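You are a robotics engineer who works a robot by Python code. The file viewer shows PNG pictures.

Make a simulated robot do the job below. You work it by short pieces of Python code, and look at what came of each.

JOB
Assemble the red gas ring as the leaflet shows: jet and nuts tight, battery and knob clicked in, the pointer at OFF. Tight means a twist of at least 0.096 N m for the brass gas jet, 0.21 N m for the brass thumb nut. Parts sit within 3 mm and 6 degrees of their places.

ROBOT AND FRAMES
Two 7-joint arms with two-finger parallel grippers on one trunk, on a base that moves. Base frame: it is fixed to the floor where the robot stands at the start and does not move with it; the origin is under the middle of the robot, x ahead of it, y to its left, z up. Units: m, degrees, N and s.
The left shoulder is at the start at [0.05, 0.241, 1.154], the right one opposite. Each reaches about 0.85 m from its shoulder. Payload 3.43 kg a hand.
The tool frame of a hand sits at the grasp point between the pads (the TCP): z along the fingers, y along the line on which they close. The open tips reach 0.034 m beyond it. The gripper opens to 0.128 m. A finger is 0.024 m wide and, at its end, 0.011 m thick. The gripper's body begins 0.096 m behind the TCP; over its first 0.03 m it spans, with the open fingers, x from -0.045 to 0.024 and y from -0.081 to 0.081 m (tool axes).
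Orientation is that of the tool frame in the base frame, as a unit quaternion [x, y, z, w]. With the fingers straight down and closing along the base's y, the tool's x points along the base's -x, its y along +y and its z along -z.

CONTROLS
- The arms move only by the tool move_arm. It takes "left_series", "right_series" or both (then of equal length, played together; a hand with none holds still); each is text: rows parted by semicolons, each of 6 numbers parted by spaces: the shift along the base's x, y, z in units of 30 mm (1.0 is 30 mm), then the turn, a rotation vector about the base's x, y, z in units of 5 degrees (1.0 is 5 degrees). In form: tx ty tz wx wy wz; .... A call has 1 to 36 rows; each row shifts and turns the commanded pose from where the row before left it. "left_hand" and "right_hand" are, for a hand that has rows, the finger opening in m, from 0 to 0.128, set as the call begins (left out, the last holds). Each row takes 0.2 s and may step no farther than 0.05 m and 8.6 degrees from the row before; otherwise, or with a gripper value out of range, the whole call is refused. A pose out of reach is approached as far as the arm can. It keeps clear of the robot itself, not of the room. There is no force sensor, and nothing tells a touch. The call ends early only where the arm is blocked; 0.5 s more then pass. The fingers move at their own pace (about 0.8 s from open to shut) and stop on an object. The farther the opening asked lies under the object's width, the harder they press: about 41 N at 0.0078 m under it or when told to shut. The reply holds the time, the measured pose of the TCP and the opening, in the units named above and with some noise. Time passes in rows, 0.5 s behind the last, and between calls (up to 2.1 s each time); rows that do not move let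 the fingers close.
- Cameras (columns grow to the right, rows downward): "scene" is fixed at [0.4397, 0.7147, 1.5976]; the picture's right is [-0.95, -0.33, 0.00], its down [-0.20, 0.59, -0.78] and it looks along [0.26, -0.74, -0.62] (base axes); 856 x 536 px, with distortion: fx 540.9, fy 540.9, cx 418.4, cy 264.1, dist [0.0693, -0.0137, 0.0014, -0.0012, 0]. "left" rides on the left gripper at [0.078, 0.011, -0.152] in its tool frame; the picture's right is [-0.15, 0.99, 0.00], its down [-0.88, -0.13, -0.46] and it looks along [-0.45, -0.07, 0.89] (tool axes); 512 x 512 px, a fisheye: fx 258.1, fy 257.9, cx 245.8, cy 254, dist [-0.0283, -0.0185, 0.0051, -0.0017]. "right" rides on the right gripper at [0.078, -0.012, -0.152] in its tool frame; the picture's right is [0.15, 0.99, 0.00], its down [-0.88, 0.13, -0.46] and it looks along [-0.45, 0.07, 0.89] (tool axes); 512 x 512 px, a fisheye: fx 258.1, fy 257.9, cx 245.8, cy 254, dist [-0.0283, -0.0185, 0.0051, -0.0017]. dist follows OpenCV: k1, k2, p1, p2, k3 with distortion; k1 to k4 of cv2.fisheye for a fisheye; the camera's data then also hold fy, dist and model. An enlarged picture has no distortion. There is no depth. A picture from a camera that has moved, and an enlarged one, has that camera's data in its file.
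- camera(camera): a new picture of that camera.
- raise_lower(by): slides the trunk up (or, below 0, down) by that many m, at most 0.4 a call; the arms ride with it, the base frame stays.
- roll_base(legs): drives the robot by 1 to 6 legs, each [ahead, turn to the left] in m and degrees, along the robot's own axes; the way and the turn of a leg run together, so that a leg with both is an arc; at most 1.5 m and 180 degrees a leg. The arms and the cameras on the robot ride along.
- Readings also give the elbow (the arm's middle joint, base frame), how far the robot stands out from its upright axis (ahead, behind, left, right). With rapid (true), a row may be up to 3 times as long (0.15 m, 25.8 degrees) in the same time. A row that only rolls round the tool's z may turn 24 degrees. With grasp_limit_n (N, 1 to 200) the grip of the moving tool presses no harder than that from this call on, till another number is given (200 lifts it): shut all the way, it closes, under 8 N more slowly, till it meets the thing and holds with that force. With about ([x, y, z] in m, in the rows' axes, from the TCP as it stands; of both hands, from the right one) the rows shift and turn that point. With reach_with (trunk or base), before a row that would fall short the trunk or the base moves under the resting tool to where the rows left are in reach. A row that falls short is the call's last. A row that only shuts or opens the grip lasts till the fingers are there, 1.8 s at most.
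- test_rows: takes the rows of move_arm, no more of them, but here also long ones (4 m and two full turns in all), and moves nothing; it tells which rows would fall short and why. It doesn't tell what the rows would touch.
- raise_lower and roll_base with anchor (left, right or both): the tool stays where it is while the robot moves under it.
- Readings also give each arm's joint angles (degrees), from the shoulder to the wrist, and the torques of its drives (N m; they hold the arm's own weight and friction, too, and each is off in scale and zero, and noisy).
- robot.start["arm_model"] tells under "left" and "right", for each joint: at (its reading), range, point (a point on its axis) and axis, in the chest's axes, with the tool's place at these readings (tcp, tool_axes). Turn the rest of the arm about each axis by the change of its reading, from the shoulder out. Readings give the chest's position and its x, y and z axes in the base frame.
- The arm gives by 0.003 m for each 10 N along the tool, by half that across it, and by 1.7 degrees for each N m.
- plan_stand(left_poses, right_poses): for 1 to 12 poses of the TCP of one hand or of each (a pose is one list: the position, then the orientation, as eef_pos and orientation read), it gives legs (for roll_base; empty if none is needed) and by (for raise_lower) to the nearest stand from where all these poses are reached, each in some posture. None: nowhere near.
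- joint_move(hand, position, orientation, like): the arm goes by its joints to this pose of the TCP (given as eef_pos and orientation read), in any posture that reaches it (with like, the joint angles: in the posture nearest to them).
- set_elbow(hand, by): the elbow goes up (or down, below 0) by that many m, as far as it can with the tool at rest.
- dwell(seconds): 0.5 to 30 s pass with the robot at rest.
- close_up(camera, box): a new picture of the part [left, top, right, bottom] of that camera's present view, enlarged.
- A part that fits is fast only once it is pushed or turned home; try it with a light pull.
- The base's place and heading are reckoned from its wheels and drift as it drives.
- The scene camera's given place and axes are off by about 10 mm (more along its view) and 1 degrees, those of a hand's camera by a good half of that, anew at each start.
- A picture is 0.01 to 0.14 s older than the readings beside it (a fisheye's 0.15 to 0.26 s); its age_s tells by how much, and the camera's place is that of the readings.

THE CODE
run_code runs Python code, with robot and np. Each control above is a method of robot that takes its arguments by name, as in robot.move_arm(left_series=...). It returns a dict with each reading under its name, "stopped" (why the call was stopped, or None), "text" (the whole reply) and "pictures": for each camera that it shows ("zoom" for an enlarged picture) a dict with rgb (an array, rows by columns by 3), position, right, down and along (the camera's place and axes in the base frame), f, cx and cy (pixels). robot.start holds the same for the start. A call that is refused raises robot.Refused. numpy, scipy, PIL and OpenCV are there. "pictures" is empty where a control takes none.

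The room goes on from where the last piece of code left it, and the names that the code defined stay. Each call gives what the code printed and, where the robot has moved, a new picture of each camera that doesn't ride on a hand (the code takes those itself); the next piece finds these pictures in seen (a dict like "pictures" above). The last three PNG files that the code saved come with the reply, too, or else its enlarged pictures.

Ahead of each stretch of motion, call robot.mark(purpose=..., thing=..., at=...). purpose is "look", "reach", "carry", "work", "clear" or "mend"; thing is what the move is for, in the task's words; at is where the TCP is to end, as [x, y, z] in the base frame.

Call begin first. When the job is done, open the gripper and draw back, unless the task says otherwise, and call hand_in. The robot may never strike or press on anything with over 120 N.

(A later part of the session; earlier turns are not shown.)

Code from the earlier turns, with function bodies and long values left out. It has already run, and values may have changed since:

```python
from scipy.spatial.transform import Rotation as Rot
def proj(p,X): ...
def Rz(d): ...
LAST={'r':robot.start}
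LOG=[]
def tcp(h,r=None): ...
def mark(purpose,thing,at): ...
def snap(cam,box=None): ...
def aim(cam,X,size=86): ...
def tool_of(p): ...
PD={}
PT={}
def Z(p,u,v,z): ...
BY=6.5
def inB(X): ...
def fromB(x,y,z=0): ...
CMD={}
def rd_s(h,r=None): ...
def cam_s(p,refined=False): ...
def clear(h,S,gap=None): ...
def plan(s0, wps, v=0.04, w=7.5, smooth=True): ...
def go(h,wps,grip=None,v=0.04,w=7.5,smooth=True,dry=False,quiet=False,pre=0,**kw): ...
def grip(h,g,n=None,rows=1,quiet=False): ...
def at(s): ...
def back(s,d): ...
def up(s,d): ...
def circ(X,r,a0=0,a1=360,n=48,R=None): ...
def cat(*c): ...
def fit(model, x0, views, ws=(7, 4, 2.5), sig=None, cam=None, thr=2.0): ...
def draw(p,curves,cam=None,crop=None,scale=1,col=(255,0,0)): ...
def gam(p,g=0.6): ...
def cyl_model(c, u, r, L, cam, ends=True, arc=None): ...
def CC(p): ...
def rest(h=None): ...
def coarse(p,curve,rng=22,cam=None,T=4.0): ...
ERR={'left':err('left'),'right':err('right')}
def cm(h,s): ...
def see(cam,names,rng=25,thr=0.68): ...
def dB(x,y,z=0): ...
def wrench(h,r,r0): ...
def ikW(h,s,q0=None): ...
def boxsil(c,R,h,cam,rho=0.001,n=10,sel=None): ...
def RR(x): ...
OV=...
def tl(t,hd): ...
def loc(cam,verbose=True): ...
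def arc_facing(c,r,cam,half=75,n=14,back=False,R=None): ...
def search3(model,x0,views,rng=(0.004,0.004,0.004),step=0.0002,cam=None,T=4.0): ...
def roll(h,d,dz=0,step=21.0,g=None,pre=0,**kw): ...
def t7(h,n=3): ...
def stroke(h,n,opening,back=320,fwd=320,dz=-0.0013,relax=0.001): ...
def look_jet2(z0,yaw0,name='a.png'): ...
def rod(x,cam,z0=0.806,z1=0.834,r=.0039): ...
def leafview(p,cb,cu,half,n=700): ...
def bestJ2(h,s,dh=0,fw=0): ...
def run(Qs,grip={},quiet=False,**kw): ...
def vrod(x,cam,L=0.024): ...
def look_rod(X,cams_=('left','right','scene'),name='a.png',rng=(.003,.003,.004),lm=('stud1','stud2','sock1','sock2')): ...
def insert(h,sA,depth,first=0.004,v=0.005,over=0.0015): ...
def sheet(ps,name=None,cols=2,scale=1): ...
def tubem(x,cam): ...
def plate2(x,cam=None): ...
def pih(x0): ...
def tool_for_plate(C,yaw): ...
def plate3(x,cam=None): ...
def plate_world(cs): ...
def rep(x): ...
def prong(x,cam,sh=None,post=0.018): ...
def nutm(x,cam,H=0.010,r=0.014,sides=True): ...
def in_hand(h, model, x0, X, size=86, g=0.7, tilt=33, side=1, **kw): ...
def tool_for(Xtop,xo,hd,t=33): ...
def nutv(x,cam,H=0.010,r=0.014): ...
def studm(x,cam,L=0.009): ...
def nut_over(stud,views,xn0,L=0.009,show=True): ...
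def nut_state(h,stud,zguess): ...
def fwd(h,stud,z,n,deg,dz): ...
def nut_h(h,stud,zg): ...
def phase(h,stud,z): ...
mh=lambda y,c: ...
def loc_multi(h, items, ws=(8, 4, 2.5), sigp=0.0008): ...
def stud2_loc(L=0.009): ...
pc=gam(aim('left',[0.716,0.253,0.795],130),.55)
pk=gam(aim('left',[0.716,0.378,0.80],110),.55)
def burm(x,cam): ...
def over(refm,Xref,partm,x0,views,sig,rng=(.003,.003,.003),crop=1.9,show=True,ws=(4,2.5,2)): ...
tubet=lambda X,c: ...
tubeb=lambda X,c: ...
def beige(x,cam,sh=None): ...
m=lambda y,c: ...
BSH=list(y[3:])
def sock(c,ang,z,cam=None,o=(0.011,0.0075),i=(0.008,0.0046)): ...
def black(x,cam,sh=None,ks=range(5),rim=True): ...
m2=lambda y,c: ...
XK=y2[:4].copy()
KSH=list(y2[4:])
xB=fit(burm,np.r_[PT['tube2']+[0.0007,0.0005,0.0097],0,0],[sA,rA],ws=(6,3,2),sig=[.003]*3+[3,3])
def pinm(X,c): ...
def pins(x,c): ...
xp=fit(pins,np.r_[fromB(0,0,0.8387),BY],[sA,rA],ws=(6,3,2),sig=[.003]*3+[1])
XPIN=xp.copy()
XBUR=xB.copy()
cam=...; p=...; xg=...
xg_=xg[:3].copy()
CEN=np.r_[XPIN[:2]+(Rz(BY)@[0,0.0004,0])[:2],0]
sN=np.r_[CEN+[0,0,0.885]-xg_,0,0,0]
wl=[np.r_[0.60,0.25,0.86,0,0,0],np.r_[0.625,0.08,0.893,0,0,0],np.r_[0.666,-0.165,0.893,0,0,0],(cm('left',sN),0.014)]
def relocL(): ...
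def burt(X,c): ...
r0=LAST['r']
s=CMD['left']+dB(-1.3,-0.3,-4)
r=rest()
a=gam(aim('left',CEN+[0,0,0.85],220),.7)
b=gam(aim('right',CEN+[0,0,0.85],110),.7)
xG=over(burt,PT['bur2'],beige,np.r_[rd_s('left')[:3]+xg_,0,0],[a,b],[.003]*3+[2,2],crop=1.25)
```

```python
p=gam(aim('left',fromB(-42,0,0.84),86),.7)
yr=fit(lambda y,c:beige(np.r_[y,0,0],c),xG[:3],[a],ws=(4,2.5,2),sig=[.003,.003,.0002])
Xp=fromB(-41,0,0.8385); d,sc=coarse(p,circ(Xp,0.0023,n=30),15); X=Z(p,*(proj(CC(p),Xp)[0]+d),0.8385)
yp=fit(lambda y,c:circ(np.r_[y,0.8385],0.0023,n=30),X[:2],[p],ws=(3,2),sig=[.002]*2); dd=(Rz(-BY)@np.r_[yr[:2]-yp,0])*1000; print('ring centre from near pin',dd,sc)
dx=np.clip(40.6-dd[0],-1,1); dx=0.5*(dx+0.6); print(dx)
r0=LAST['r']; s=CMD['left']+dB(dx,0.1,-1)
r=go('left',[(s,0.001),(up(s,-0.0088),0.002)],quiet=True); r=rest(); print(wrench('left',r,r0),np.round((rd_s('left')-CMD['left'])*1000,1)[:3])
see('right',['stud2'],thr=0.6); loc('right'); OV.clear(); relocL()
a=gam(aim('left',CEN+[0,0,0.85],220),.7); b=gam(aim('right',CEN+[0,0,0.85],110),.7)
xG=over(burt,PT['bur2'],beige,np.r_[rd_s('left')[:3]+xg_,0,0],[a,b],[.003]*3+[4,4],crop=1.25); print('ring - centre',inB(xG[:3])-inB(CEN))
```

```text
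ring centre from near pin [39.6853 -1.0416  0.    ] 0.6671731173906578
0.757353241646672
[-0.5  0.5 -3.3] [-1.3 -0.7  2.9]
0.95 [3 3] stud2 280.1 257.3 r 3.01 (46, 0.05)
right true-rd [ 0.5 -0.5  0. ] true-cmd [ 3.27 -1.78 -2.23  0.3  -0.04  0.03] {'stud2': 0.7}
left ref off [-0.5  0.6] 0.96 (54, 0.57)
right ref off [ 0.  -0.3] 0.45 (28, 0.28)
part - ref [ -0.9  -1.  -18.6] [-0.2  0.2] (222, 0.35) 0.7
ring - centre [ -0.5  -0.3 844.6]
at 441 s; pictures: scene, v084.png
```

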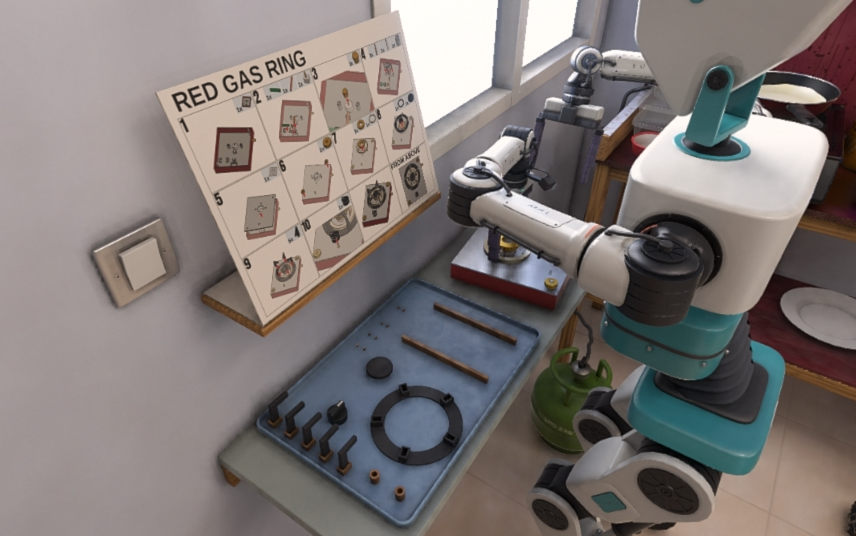

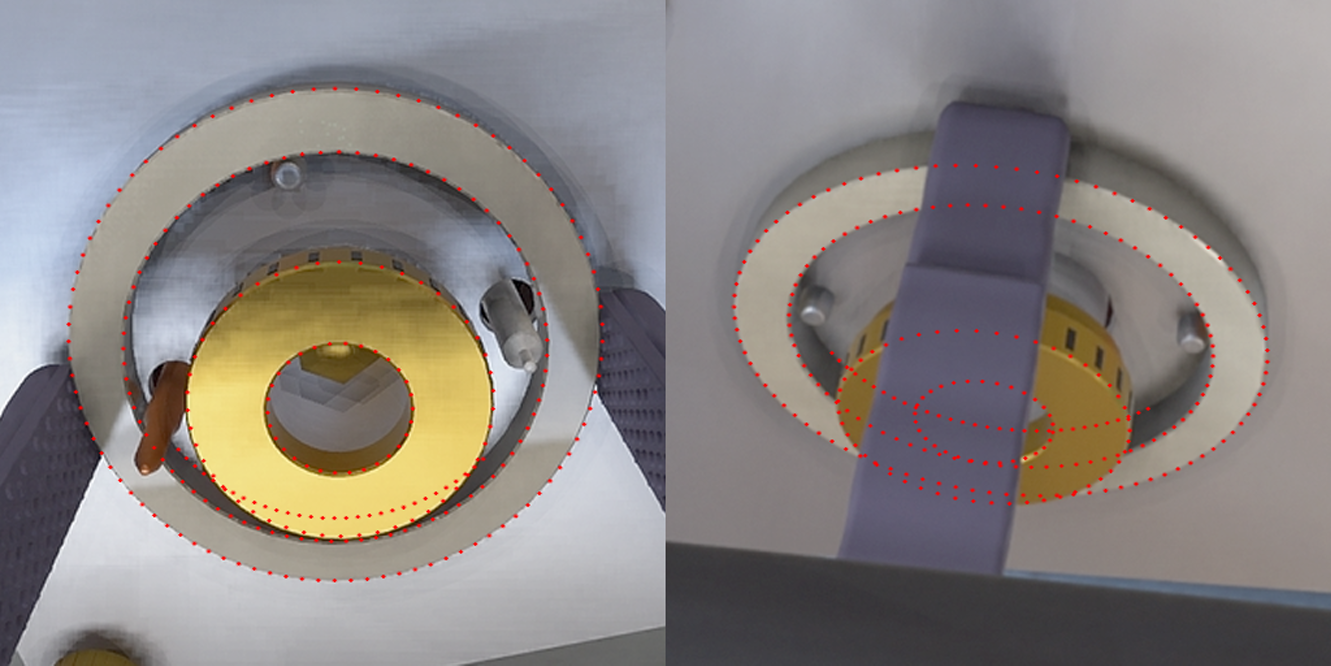

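```python
TH=XK[3]-72; RG=0.0715
Gk=np.r_[(np.r_[XK[:2],0.7896]+Rz(TH)@[RG,0,0]),TH,0,0]; print(Gk,ikW('left',Gk,[80,80,-90,135,-90,90,-50]))
ERR['left'][:3]=[0.0002,-0.001,0.0006]
s0=CMD['left']
w1=[(up(s0,0.012),0.012),np.r_[0.668,-0.175,0.885,3,0,0]]
w2=[np.r_[0.62,0.0,0.89,38,0,0],np.r_[0.58,0.25,0.86,86,0,0],np.r_[0.567,0.372,0.832,TH,0,0],(cm('left',up(Gk,0.022)),0.014)]
Q=go('left',w1+w2,v=0.045,pre=2,dry=True,grip=0.122)
mark('reach','black ring',at(Gk))
i=9
run({'left':Q[:i+1]},{'left':0.124},quiet=True) if False else None
print(np.round(Q,3)[:12])
```

```text
[  0.5662   0.3808   0.7896 107.7367   0.       0.    ] (array([ 71,  96, -91, 119, -98,  72, -45]), np.float64(0.0), array([0.3 , 0.49, 1.15]))
rows 22 clear {'shelf': 36, 'table': 31} every row is in reach
[[ 0.671 -0.181  0.835  0.     0.     0.   ]
 [ 0.671 -0.181  0.835  0.     0.     0.   ]
 [ 0.671 -0.181  0.835  0.     0.     0.   ]
 [ 0.671 -0.181  0.837  0.     0.     0.   ]
 [ 0.67  -0.179  0.852  0.733  0.     0.   ]
 [ 0.666 -0.166  0.878  4.388  0.     0.   ]
 [ 0.657 -0.135  0.886 10.946  0.     0.   ]
 [ 0.647 -0.099  0.887 18.227  0.     0.   ]
 [ 0.637 -0.062  0.888 25.508  0.     0.   ]
 [ 0.627 -0.026  0.889 32.788  0.     0.   ]
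 [ 0.619  0.011  0.888 40.069  0.     0.   ]
 [ 0.612  0.049  0.884 47.35   0.     0.   ]]
at 441 s; pictures: scene
```

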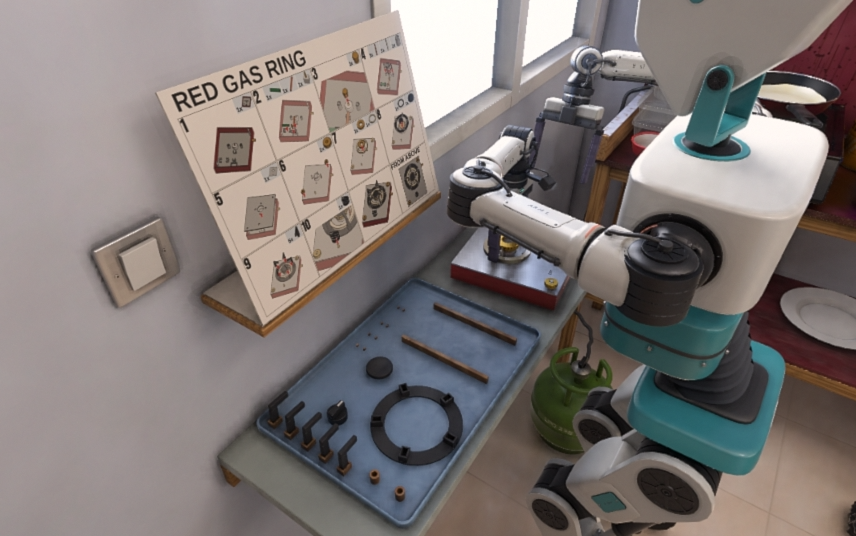

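```python
go('left',[(up(s0,0.012),0.012),np.r_[0.667,-0.172,0.884,3,0,0]],v=0.03,pre=2,grip=0.124,quiet=True)
go('left',w2,v=0.045,grip=0.03); rest()
see('right',['stud2'],thr=0.6); loc('right'); OV.clear()
sA=gam(aim('scene',CEN+[0,0,0.845],90),.7); rA=gam(aim('right',CEN+[0,0,0.845],110),.7)
bm=lambda x,c:(lambda R:cat(circ(x[:3]-R[:,2]*0.0003,BSH[0]-0.0002,n=90,R=R),circ(x[:3]-R[:,2]*0.0003,BSH[1]+0.0002,n=80,R=R),arc_facing(x[:3]-R[:,2]*0.0099,BSH[0]-0.0002,c,60,30,R=R)))(Rot.from_rotvec(np.radians([x[3],x[4],0])).as_matrix())
xG=fit(bm,np.r_[CEN+[0,0,0.8435],0,0],[sA,rA],ws=(8,4,2),sig=[.003]*3+[3,3]); print('beige',inB(xG[:3]),xG[3:],fit.info)
relocL(); pA=gam(aim('left',np.r_[XK[:2],0.795],250),.6)
xk=fit(black,np.r_[XK,0,0],[pA],ws=(8,4,2.5,2),sig=[.003,.003,.003,2,.01,.01]); print('black ring as seen',np.round((xk[:4]-XK)*[1000,1000,1000,1],1),fit.info)
sheet([draw(p,bm(xG,CC(p)),crop=480) for p in(sA,rA)]+[draw(pA,black(xk,CC(pA)))],cols=3,scale=1.25)
```

```text
left t 446.8 stopped None 
 cmd [  0.566    0.3818   0.811  107.7367   0.       0.    ] 
 rd  [  0.5655   0.3824   0.8128 107.5379   0.045   -0.1558] gap 0.0302 
 q [87.9, 97.7, -101.3, 120.7, -96.6, 78.3, -46.7] tq [4.49, -0.62, 5.35, 1.78, -0.08, 0.11, 0.03] elbow [0.2948 0.4906 1.1443] chest z 1.1472
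0.96 [3 3] stud2 280.5 257.2 r 3.02 (49, 0.07)
right true-rd [ 0.5 -0.5  0. ] true-cmd [ 3.38 -1.74 -2.22  0.31 -0.04  0.03] {'stud2': 0.7}
beige [ -1.   -0.1 844.2] [-0.0423  0.0517] (223, 0.35)
black ring as seen [-0.6  0.4  0.5  0.1] (284, 0.14)
at 447 s; pictures: scene, v085.png
```

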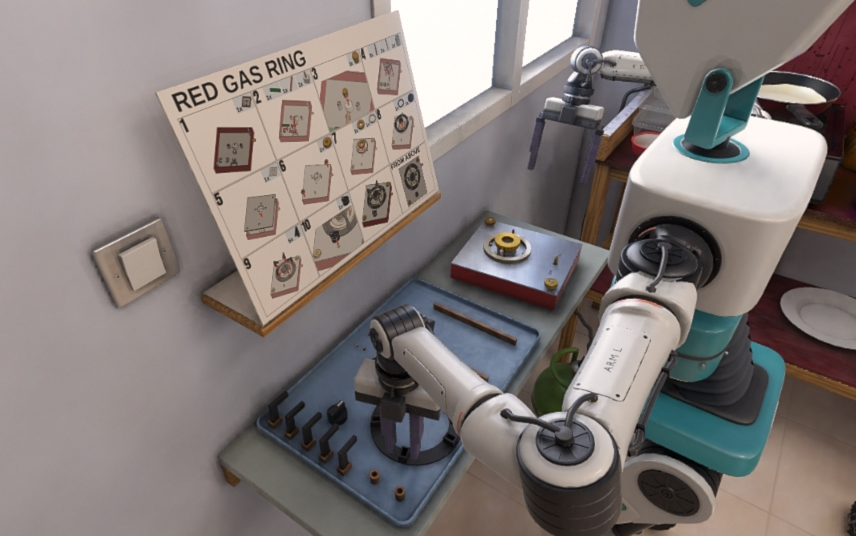

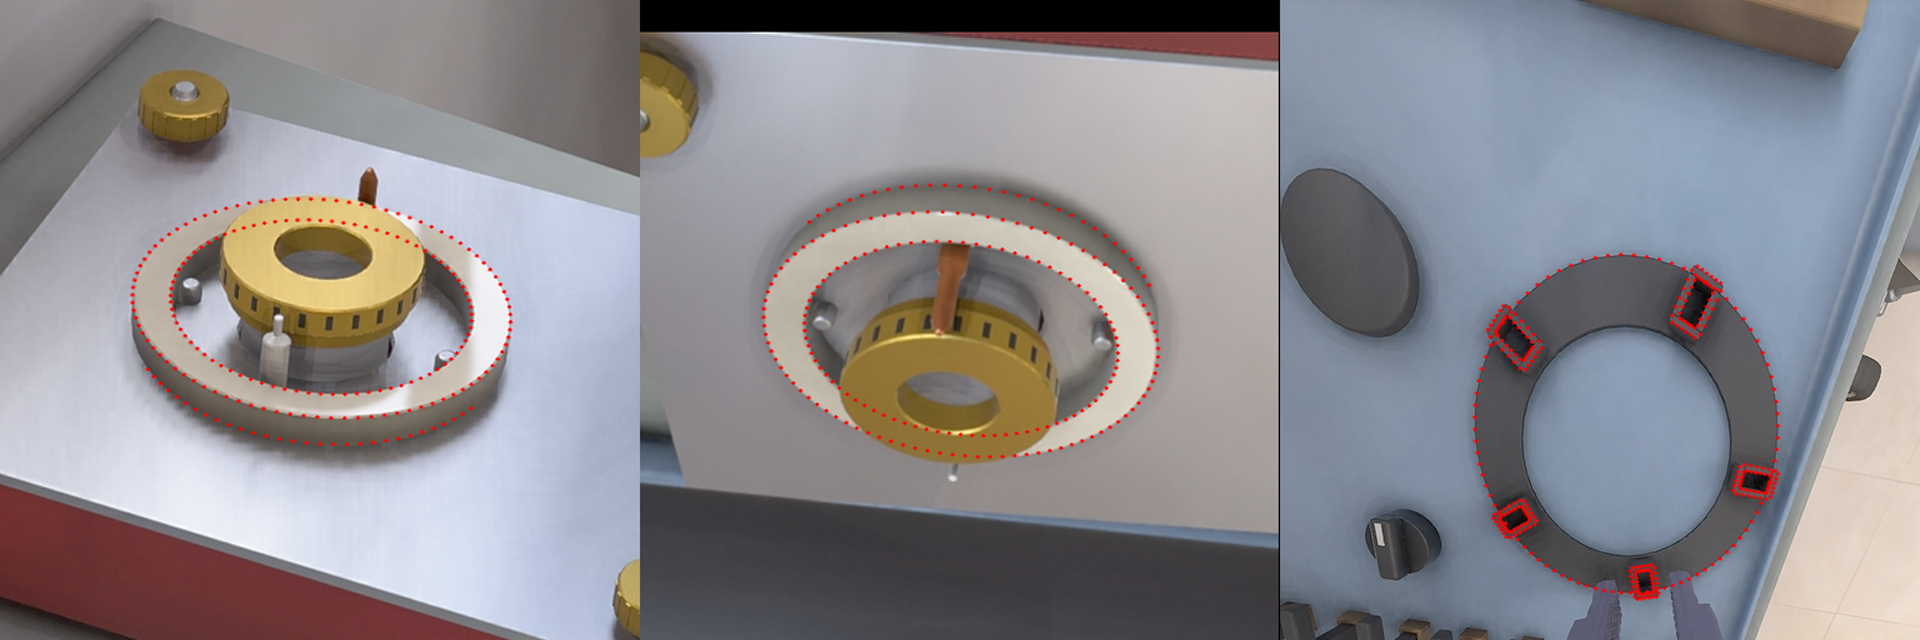

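```python
XG=xG.copy()
ri=fit(lambda y,c:circ(xk[:3]-[0,0,KSH[2]-0.0003],y[0],n=80),[0.058],[pA],ws=(6,3,2),sig=[.003])[0]; print('inner r',ri*1000)
cs=cam_s(pA,True); ERR['left']=cs-CMD['left']; ERR['left'][:3]-=xk[:3]-XK[:3]; print(np.round(ERR['left']*[1000,1000,1000,1,1,1],1))
r0=LAST['r']; sg=cm('left',Gk); sg[3]-=ERR['left'][3]-(xk[3]-XK[3])
go('left',[up(sg,0.008),(sg,0.004)],v=0.01,quiet=True); r=rest(); print(wrench('left',r,r0))
def blackH(x,cam): return black(x,cam,ks=(1,2,3,4))
xk,p,cam=in_hand('left',blackH,np.array([-RG,0,0.0112,0,0,0]),np.r_[XK[:2],0.795],size=270,g=.6,tilt=0,ws=(12,6,2.5),sig=[.003]*3+[2,1,1]); print(xk*[1000,1000,1000,1,1,1],fit.info)
gs=xk[:3]+Rz(xk[3])@[KSH[1],0,0]; print('socket top from tip',np.round(gs*1000,1))
sheet([draw(p,blackH(xk,cam(p)),cam=cam),gam(aim('left',Gk[:3],86),.6)],cols=2,scale=1.4)
```

```text
inner r 56.23566440906721
[-0.3  0.7  0.9 -0.2  0.1  0. ]
[-0.1  0.3  1.1]
[-70.1344   0.6104  10.532   -0.3113   0.0907  -0.1637] (236, 0.12)
socket top from tip [-0.3  0.2 10.5]
at 449 s; pictures: scene, v086.png
```

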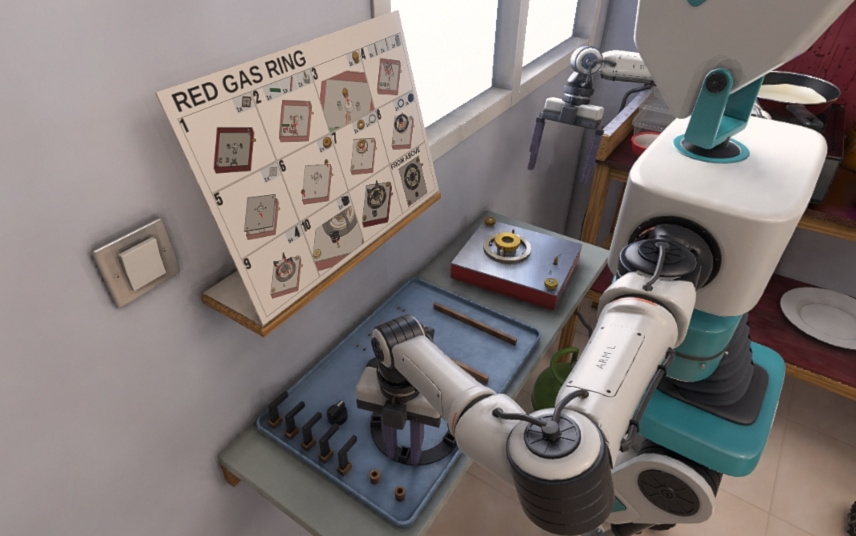

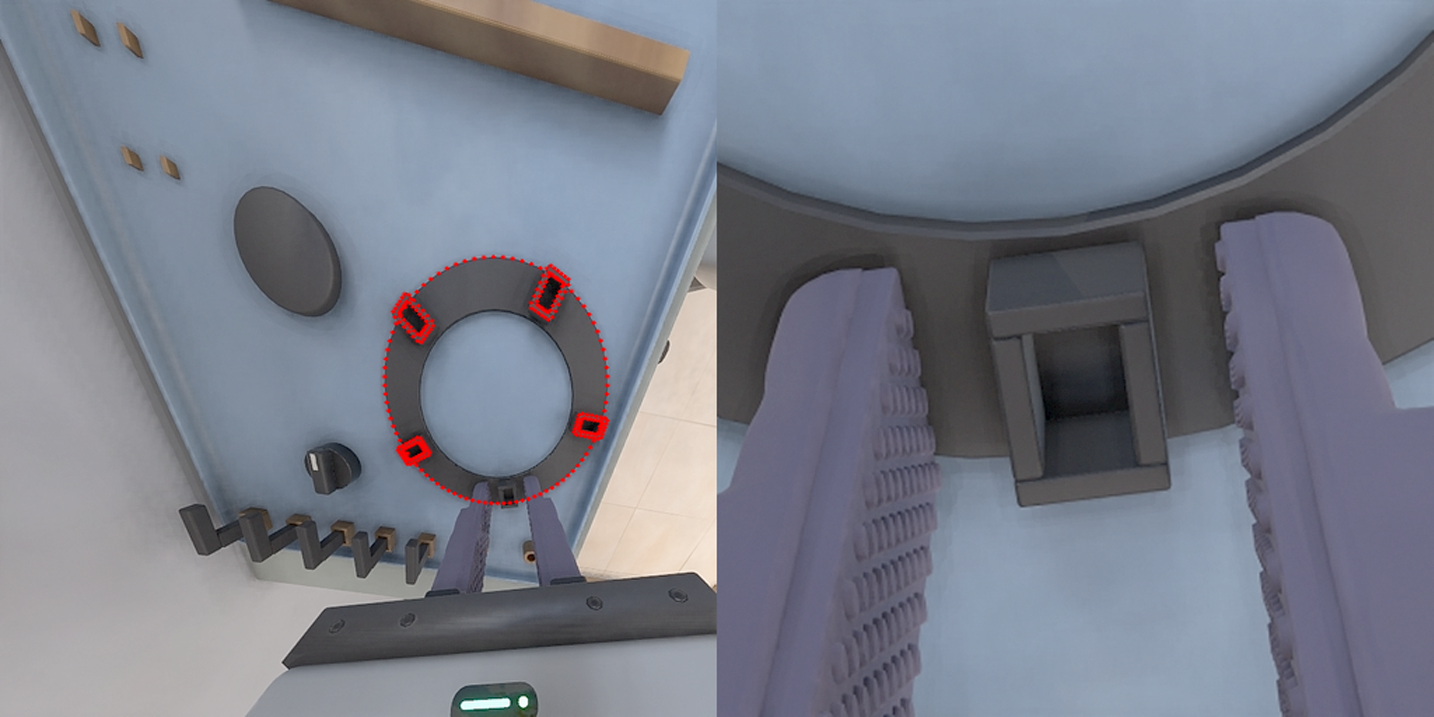

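```python
r0=grip('left',0.0,n=41,quiet=True); print(r0['left_finger_gap']); s=CMD['left']
mark('carry','black ring',at(np.r_[fromB(22,67,0.88),78.6,0,0]))
r=go('left',[(up(s,0.006),0.006),(up(s,0.03),0.015)],quiet=True); r=rest(); print(wrench('left',r,r0),r['left_finger_gap'])
def kin(x0):
    s=rd_s('left'); x,p,cam=in_hand('left',blackH,x0,s[:3]+Rz(s[3])@[-0.06,0,0.005],size=250,g=.6,tilt=0,ws=(12,6,2.5),sig=[.003]*3+[2,4,4]); print('in hand',x*[1000,1000,1000,1,1,1],fit.info); return x,draw(p,blackH(x,cam(p)),cam=cam)
xk,im=kin(xk); sheet([im],cols=1,scale=1.5)
```

```text
0.0147
[ 0.1 -0.9  2.4] 0.0147
in hand [-69.94     0.1467  10.3716  -0.2236   0.0309  -0.1343] (240, 0.13)
at 452 s; pictures: scene, v087.png
```

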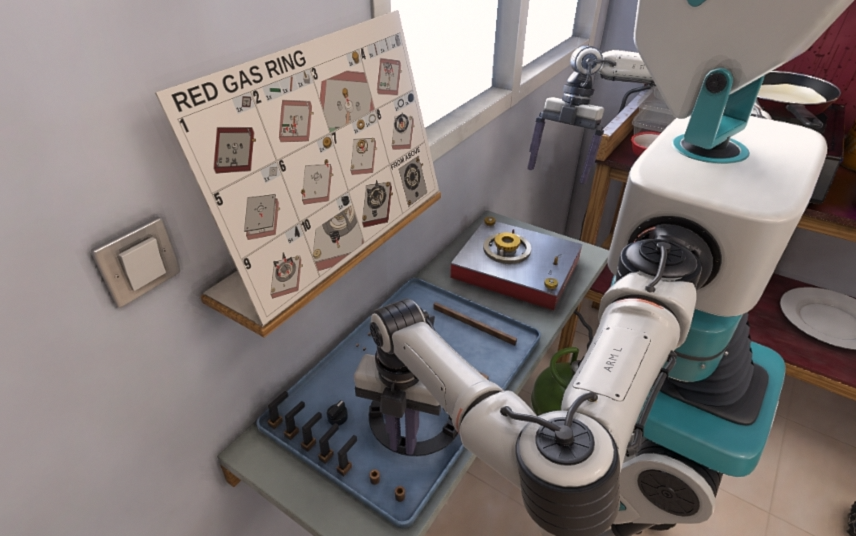

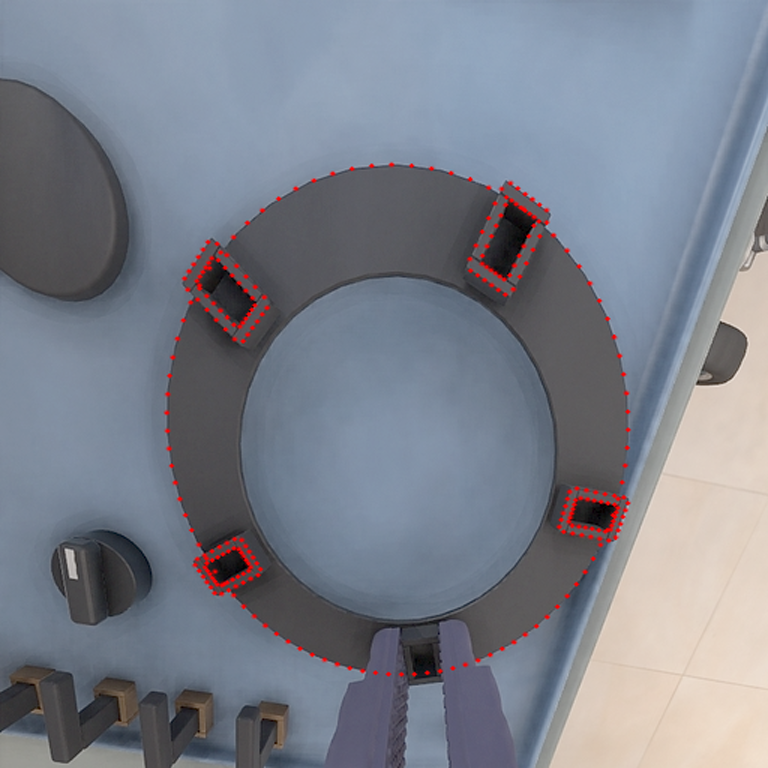

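```python
CENK=fromB(-0.8,0,0); YK=BY+72-xk[3]
ERR['left'][:3]=[-0.0005,-0.001,0.0008]
sN=np.r_[CENK+[0,0,0.8765+0.016]-Rz(YK)@xk[:3],YK,0,0]; print(sN)
wl=[np.r_[0.572,0.31,0.865,104,0,0],np.r_[0.615,0.12,0.895,92,0,0],np.r_[0.672,-0.095,0.893,79.5,0,0],(cm('left',sN),0.014)]
Q=go('left',wl,v=0.033,dry=True)
go('left',wl,v=0.033); rest()
xk,im=kin(xk)
def refK(X,c): return cat(circ(X-[0,0,0.0003],BSH[1]+0.0002,n=80),circ(X+(PT['bur2']-XG[:3])-[0,0,0.0004],0.0297,n=48),circ(X+(PT['bur2']-XG[:3]),0.0141,n=30))
def k_over():
    see('right',['stud2'],thr=0.6); loc('right'); OV.clear(); relocL(); s=rd_s('left')
    a=gam(aim('left',CENK+[0,0,s[2]-0.01],260),.6); b=gam(aim('right',CENK+[0,0,s[2]-0.005],130),.6)
    x=over(refK,XG[:3],blackH,np.r_[s[:3]+Rz(s[3])@xk[:3],s[3]+xk[3],0,0],[a,b],[.003]*3+[2,2,2],crop=1.1,ws=(5,3,2)); print('yaw off',round(x[3]-BY-72,2),'in base',inB(x[:3])); return x
xK=k_over()
```

```text
[ 0.6791 -0.1129  0.8821 78.7944  0.      0.    ]
rows 19 clear {'shelf': 9, 'leaf1': 22, 'leaf2': 39, 'table': 39} every row is in reach
left t 455.7 stopped None 
 cmd [ 0.6796 -0.1119  0.8813 78.7944  0.      0.    ] 
 rd  [ 0.6795 -0.1131  0.882  78.6135 -0.0047  0.1621] gap 0.0147 
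 q [95.3, 5.0, -95.4, 84.3, -84.3, 85.8, -20.5] tq [15.82, 0.01, 7.76, 0.01, 0.18, -0.19, -0.07] elbow [0.6107 0.1784 1.1755] chest z 1.1452
in hand [-69.9275   0.0103  10.3545  -0.2247   0.1141  -0.1222] (248, 0.18)
0.97 [3 3] stud2 280.5 257.8 r 3.01 (48, 0.06)
right true-rd [ 0.5 -0.5  0. ] true-cmd [ 3.47 -1.78 -2.39  0.3  -0.06  0.04] {'stud2': 0.7}
left ref off [0.3 0. ] 0.96 (133, 0.38)
right ref off [ 0.2 -0.6] 0.66 (80, 0.38)
part - ref [ 0.5 -0.6 48.3] [78.4  0.1  0.2] (395, 0.2) 0.7
yaw off -0.13 in base [ -0.6  -0.8 892.5]
at 456 s; pictures: scene, v088.png
```

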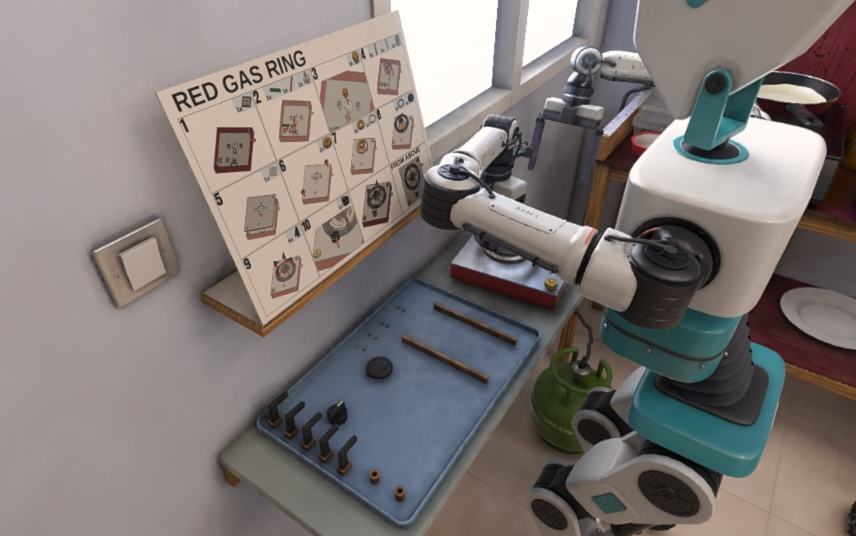

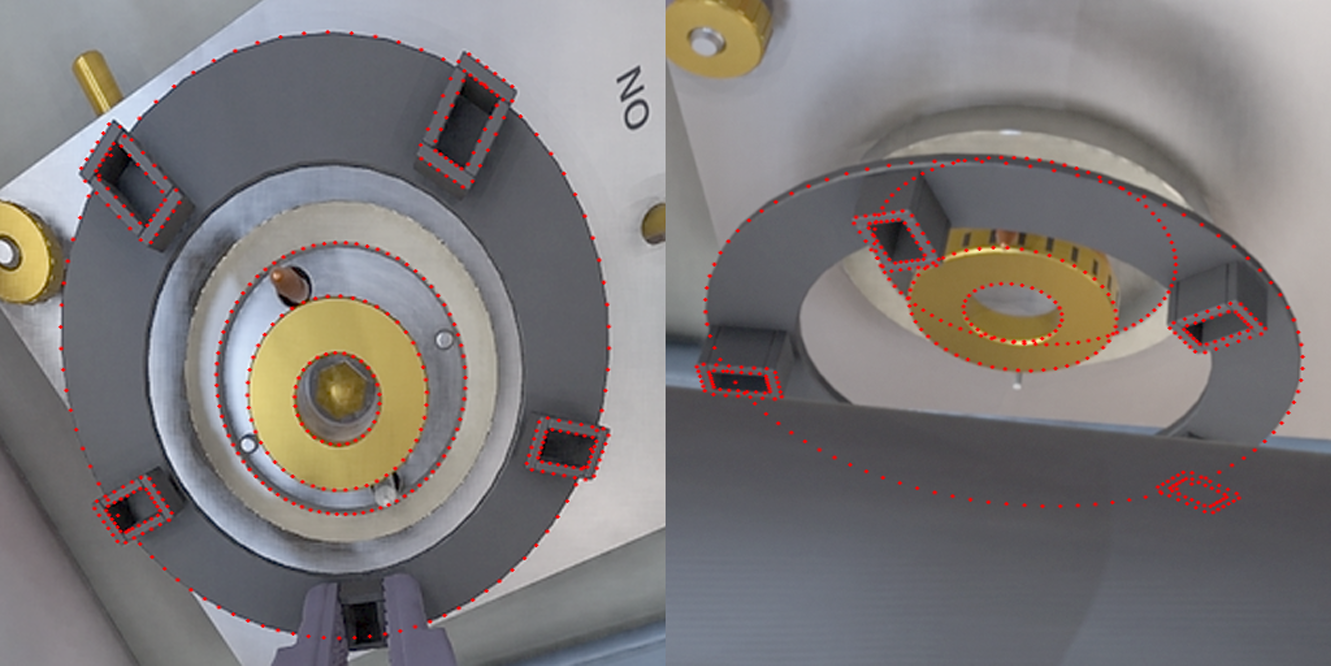

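```python
r0=LAST['r']; s=CMD['left']+[-0.0004,0.0006,-0.004,0.1,0,0]
r=go('left',[(s,0.004),(up(s,-0.026),0.008)],quiet=True); r0=rest()
xK=k_over(); d=(xK[:3]-XG[:3])
if np.hypot(*d[:2])<0.002:
    s=CMD['left']+[-d[0]*0.9,-d[1]*0.9,-0.001,0,0,0]; dz=xK[2]-0.016-0.8336
    r=go('left',[(s,0.001),(up(s,-0.005),0.002)],quiet=True); F=wrench('left',r,r0); print(F)
    if F[2]>-2: r=go('left',[up(s,-dz+0.001-0.0012)],v=0.003,quiet=True)
    r=rest(); print(wrench('left',r,r0),np.round((rd_s('left')-CMD['left'])*1000,1)[:3]); xK=k_over()
```

```text
0.96 [2 3] stud2 280.5 257.9 r 3.02 (45, 0.05)
right true-rd [ 0.4 -0.5 -0. ] true-cmd [ 3.46 -1.83 -2.35  0.3  -0.06  0.03] {'stud2': 0.7}
left ref off [-0.  -0.1] 0.96 (125, 0.39)
right ref off [ 0.3 -0.5] 0.8 (92, 0.47)
part - ref [ 0.4  1.4 17.7] [78.4  0.1  0.2] (428, 0.33) 0.82
yaw off -0.12 in base [ -0.4   1.2 861.9]
[-0.3  0.   0.9]
[ 0.   0.2 -3.2] [-1.4 -0.7  2.2]
0.96 [3 3] stud2 280.2 257.4 r 3.01 (45, 0.05)
right true-rd [ 0.5 -0.4  0.1] true-cmd [ 3.3  -1.8  -2.27  0.3  -0.04  0.03] {'stud2': 0.7}
left ref off [-0.2  0.3] 0.96 (117, 0.48)
right ref off [ 0.1 -0.1] 0.81 (88, 0.45)
part - ref [-0.2 -0.2  5.9] [78.4 -0.   0.1] (452, 0.22) 0.83
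yaw off -0.19 in base [ -1.2  -0.2 850.1]
at 462 s; pictures: scene, v089.png, v090.png
```

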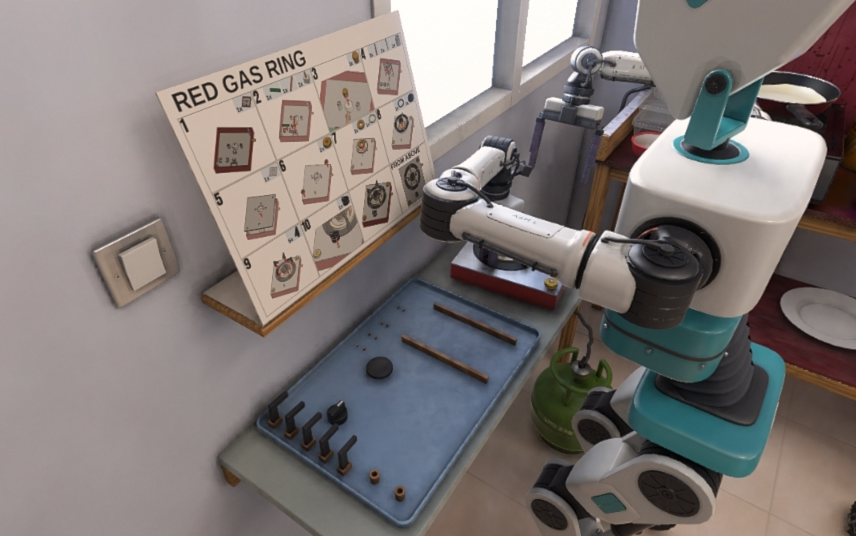

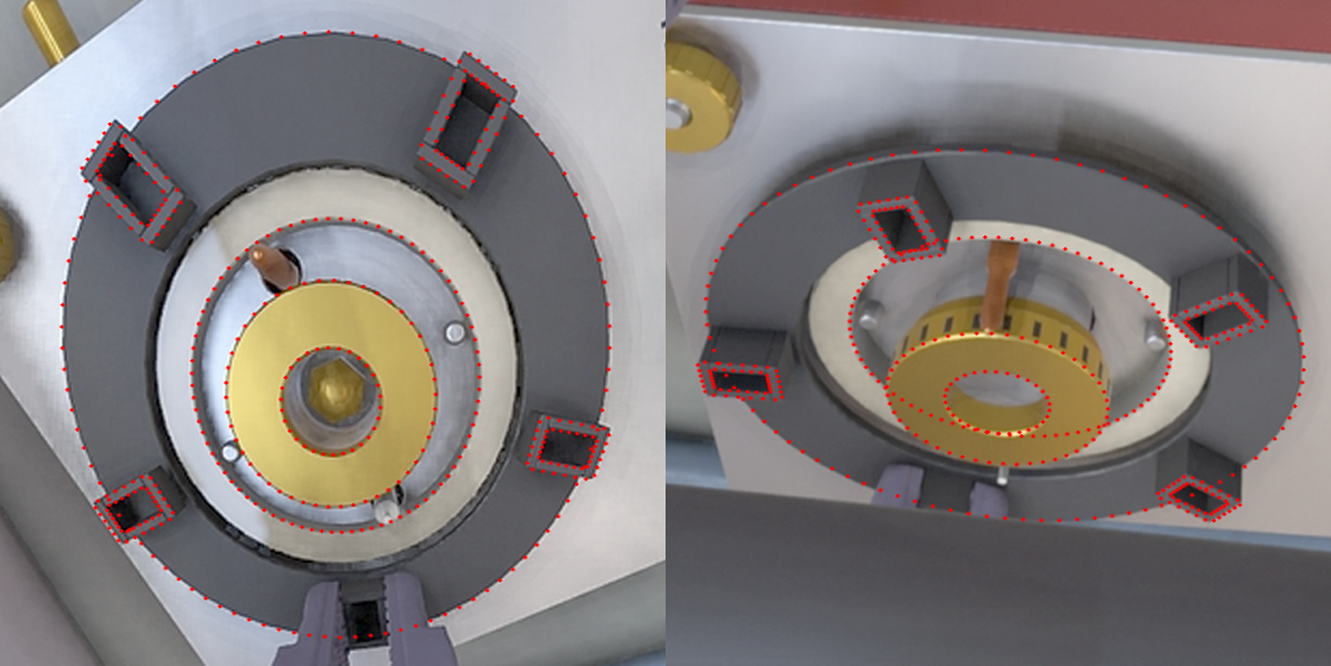

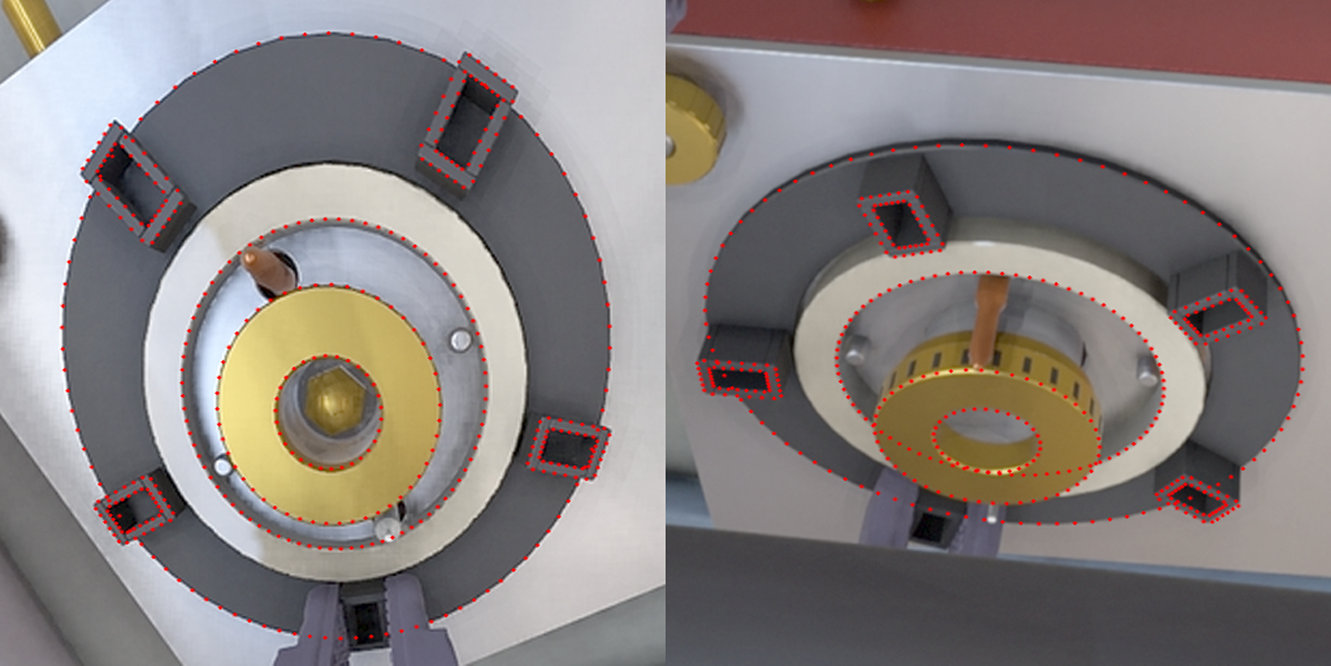

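```python
XKP=xK.copy()
sC=gam(aim('scene',[0.716,0.253,0.795],90),.55); sK=gam(aim('scene',[0.716,0.378,0.80],90),.55)
CSH=[0.026,0.007]
def capm(x,cam,sh=None):
    r,H=CSH if sh is None else sh; rho=0.0012
    R=Rot.from_rotvec(np.radians([x[3],x[4],0])).as_matrix(); c=np.array(x[:3]); u=R[:,2]
    o=cam['position']-c; el=np.arcsin((o@u)/np.linalg.norm(o))
    dr,dz=rho*(1-np.sin(el)),rho*(1-np.cos(el))
    return cat(arc_facing(c-u*dz,r-dr,cam,75,30,back=True,R=R),arc_facing(c-u*(H-dz),r-dr,cam,75,30,R=R))
vs=[pc,sC,pA]
x0=search3(capm,[0.716,0.253,0.797,0,0],vs,rng=(.005,.005,.003),step=0.0004)
m=lambda y,c:capm(np.r_[y[:3],0,0],c,y[3:]); y=fit(m,np.r_[x0[:3],CSH],vs,ws=(10,5,2.5),sig=[.005]*5); print('cap',y*1000,fit.info); XC=y[:3]; CSH=list(y[3:])
ims=[draw(p,m(y,CC(p)),crop=int(np.ptp(proj(CC(p),m(y,CC(p))[0]),axis=0).max()*1.4)) for p in vs]
NSH=[0.018,0.015,0.036,0.012,0.011]   # body radius, body height, bar length, width, height; x: top of the bar
def knobm(x,cam,sh=None,body=True):
    r,H,L,W,Hb=NSH if sh is None else sh; R=RR(x); c=np.array(x[:3]); u=R[:,2]
    o=R.T@(cam['position']-c); h=[L/2,W/2,Hb/2]
    bar=boxsil(c-u*Hb/2,R,h,cam,rho=0.002)
    return cat(bar,arc_facing(c-u*(Hb+H-0.0003),r-0.0002,cam,70,24,R=R),arc_facing(c-u*(Hb+0.0003),r-0.0002,cam,60,20,R=R),cyl_model(c-u*(Hb+H/2),u,r,H*0.9,cam)) if body else bar
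vs=[pk,sK,pA]
x0=search3(knobm,[0.716,0.378,0.811,-90,0,0],vs,rng=(.005,.005,.005),step=0.0004)
m=lambda y,c:knobm(np.r_[y[:4],0,0],c,y[4:]); y=fit(m,np.r_[x0[:4],NSH],vs,ws=(12,6,3,2),sig=[.005]*3+[8]+[.004]*5); print('knob',y*np.r_[[1000]*3,1,[1000]*5],fit.info); XN=y[:4]; NSH=list(y[4:])
ims+=[draw(p,m(y,CC(p)),crop=int(np.ptp(proj(CC(p),m(y,CC(p))[0]),axis=0).max()*1.4)) for p in vs]
sheet(ims,cols=3,scale=1.2)
```

```text
cap [715.5014 254.4038 799.4719  26.1024   8.368 ] (137, 0.38)
knob [713.2352 380.7454 812.3137 -91.0048  18.1217  15.5781  35.2053  11.2892  11.9032] (274, 0.26)
at 462 s; pictures: v091.png
```

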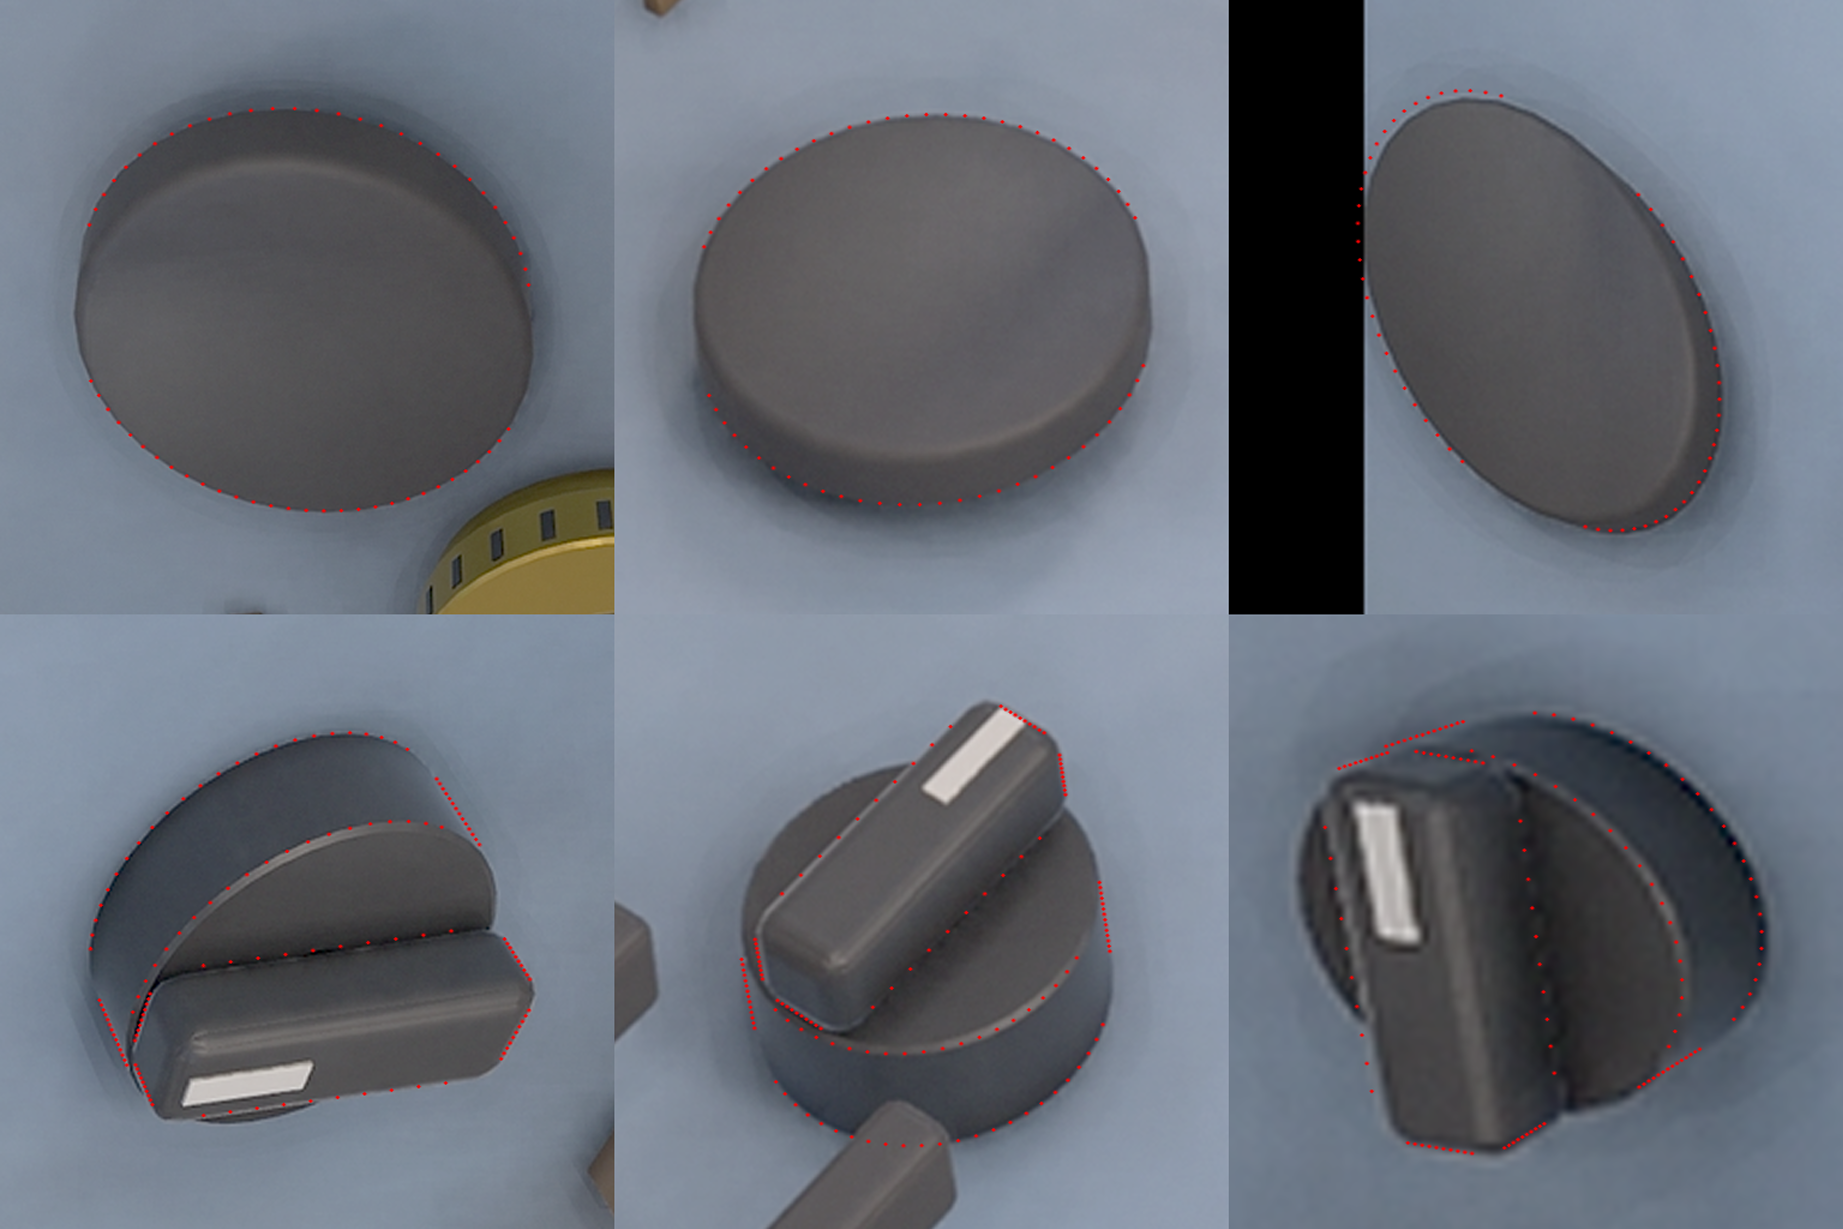

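```python
def safe_go(h,wl,gap,minclear=12,skip=0,**kw):
    Q=plan(CMD[h],wl,kw.get('v',0.04),kw.get('w',7.5)); c={k:v for k,v in clear(h,Q[skip:],gap).items() if k!='table'}; print('rows',len(Q)-1,'clear',c)
    if c and min(c.values())<minclear: raise RuntimeError('too close, not run')
    return go(h,wl,**kw)
ERR['left'][:3]=[-0.0002,-0.0008,0.0009]
Gc=np.r_[XC[0]+0.0073,XC[1],XC[2]-0.0026,0,20,0]
s0=CMD['left']
wl=[(up(s0,0.016),0.012),np.r_[0.672,-0.085,0.875,74,tl(2,74)],np.r_[0.665,0.05,0.87,42,12,4],np.r_[0.695,0.215,0.845,8,19,2],(cm('left',back(Gc,0.028)),0.02)]
mark('reach','black cap',at(Gc))
safe_go('left',wl,0.064,v=0.04,grip=0.064,pre=2); rest()
relocL(); p=gam(aim('left',XC,130),.55)
cs,ims=loc_multi('left',[(p,lambda c:capm(np.r_[XC,0,0],c))],ws=(12,6,3,2),sigp=0.0006); print(np.round((cs-back(Gc,0.028))*[1000,1000,1000,1,1,1],1))
sheet(ims+[gam(aim('scene',CEN+[0,0,0.845],100),.7)],cols=2,scale=1.1)
```

```text
rows 16 clear {'shelf': 30, 'leaf1': 37}
left t 466.5 stopped None 
 cmd [ 0.7134  0.2552  0.8223  0.     20.      0.    ] 
 rd  [ 0.7131  0.2556  0.8239  0.2335 19.8889 -0.1814] gap 0.0643 
 q [99.2, 72.5, -115.4, 121.0, -113.6, 62.4, -122.5] tq [9.77, -1.62, 6.36, 1.37, -0.47, -0.01, 0.07] elbow [0.4257 0.4666 1.1591] chest z 1.1514
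shift [ 0.2 -0.5  0.8] (56, 0.17) true-cmd [0.1 0.4 1.8]
[ 0.3  1.2  0.9  0.2  0.1 -0.2]
at 467 s; pictures: scene, v092.png
```

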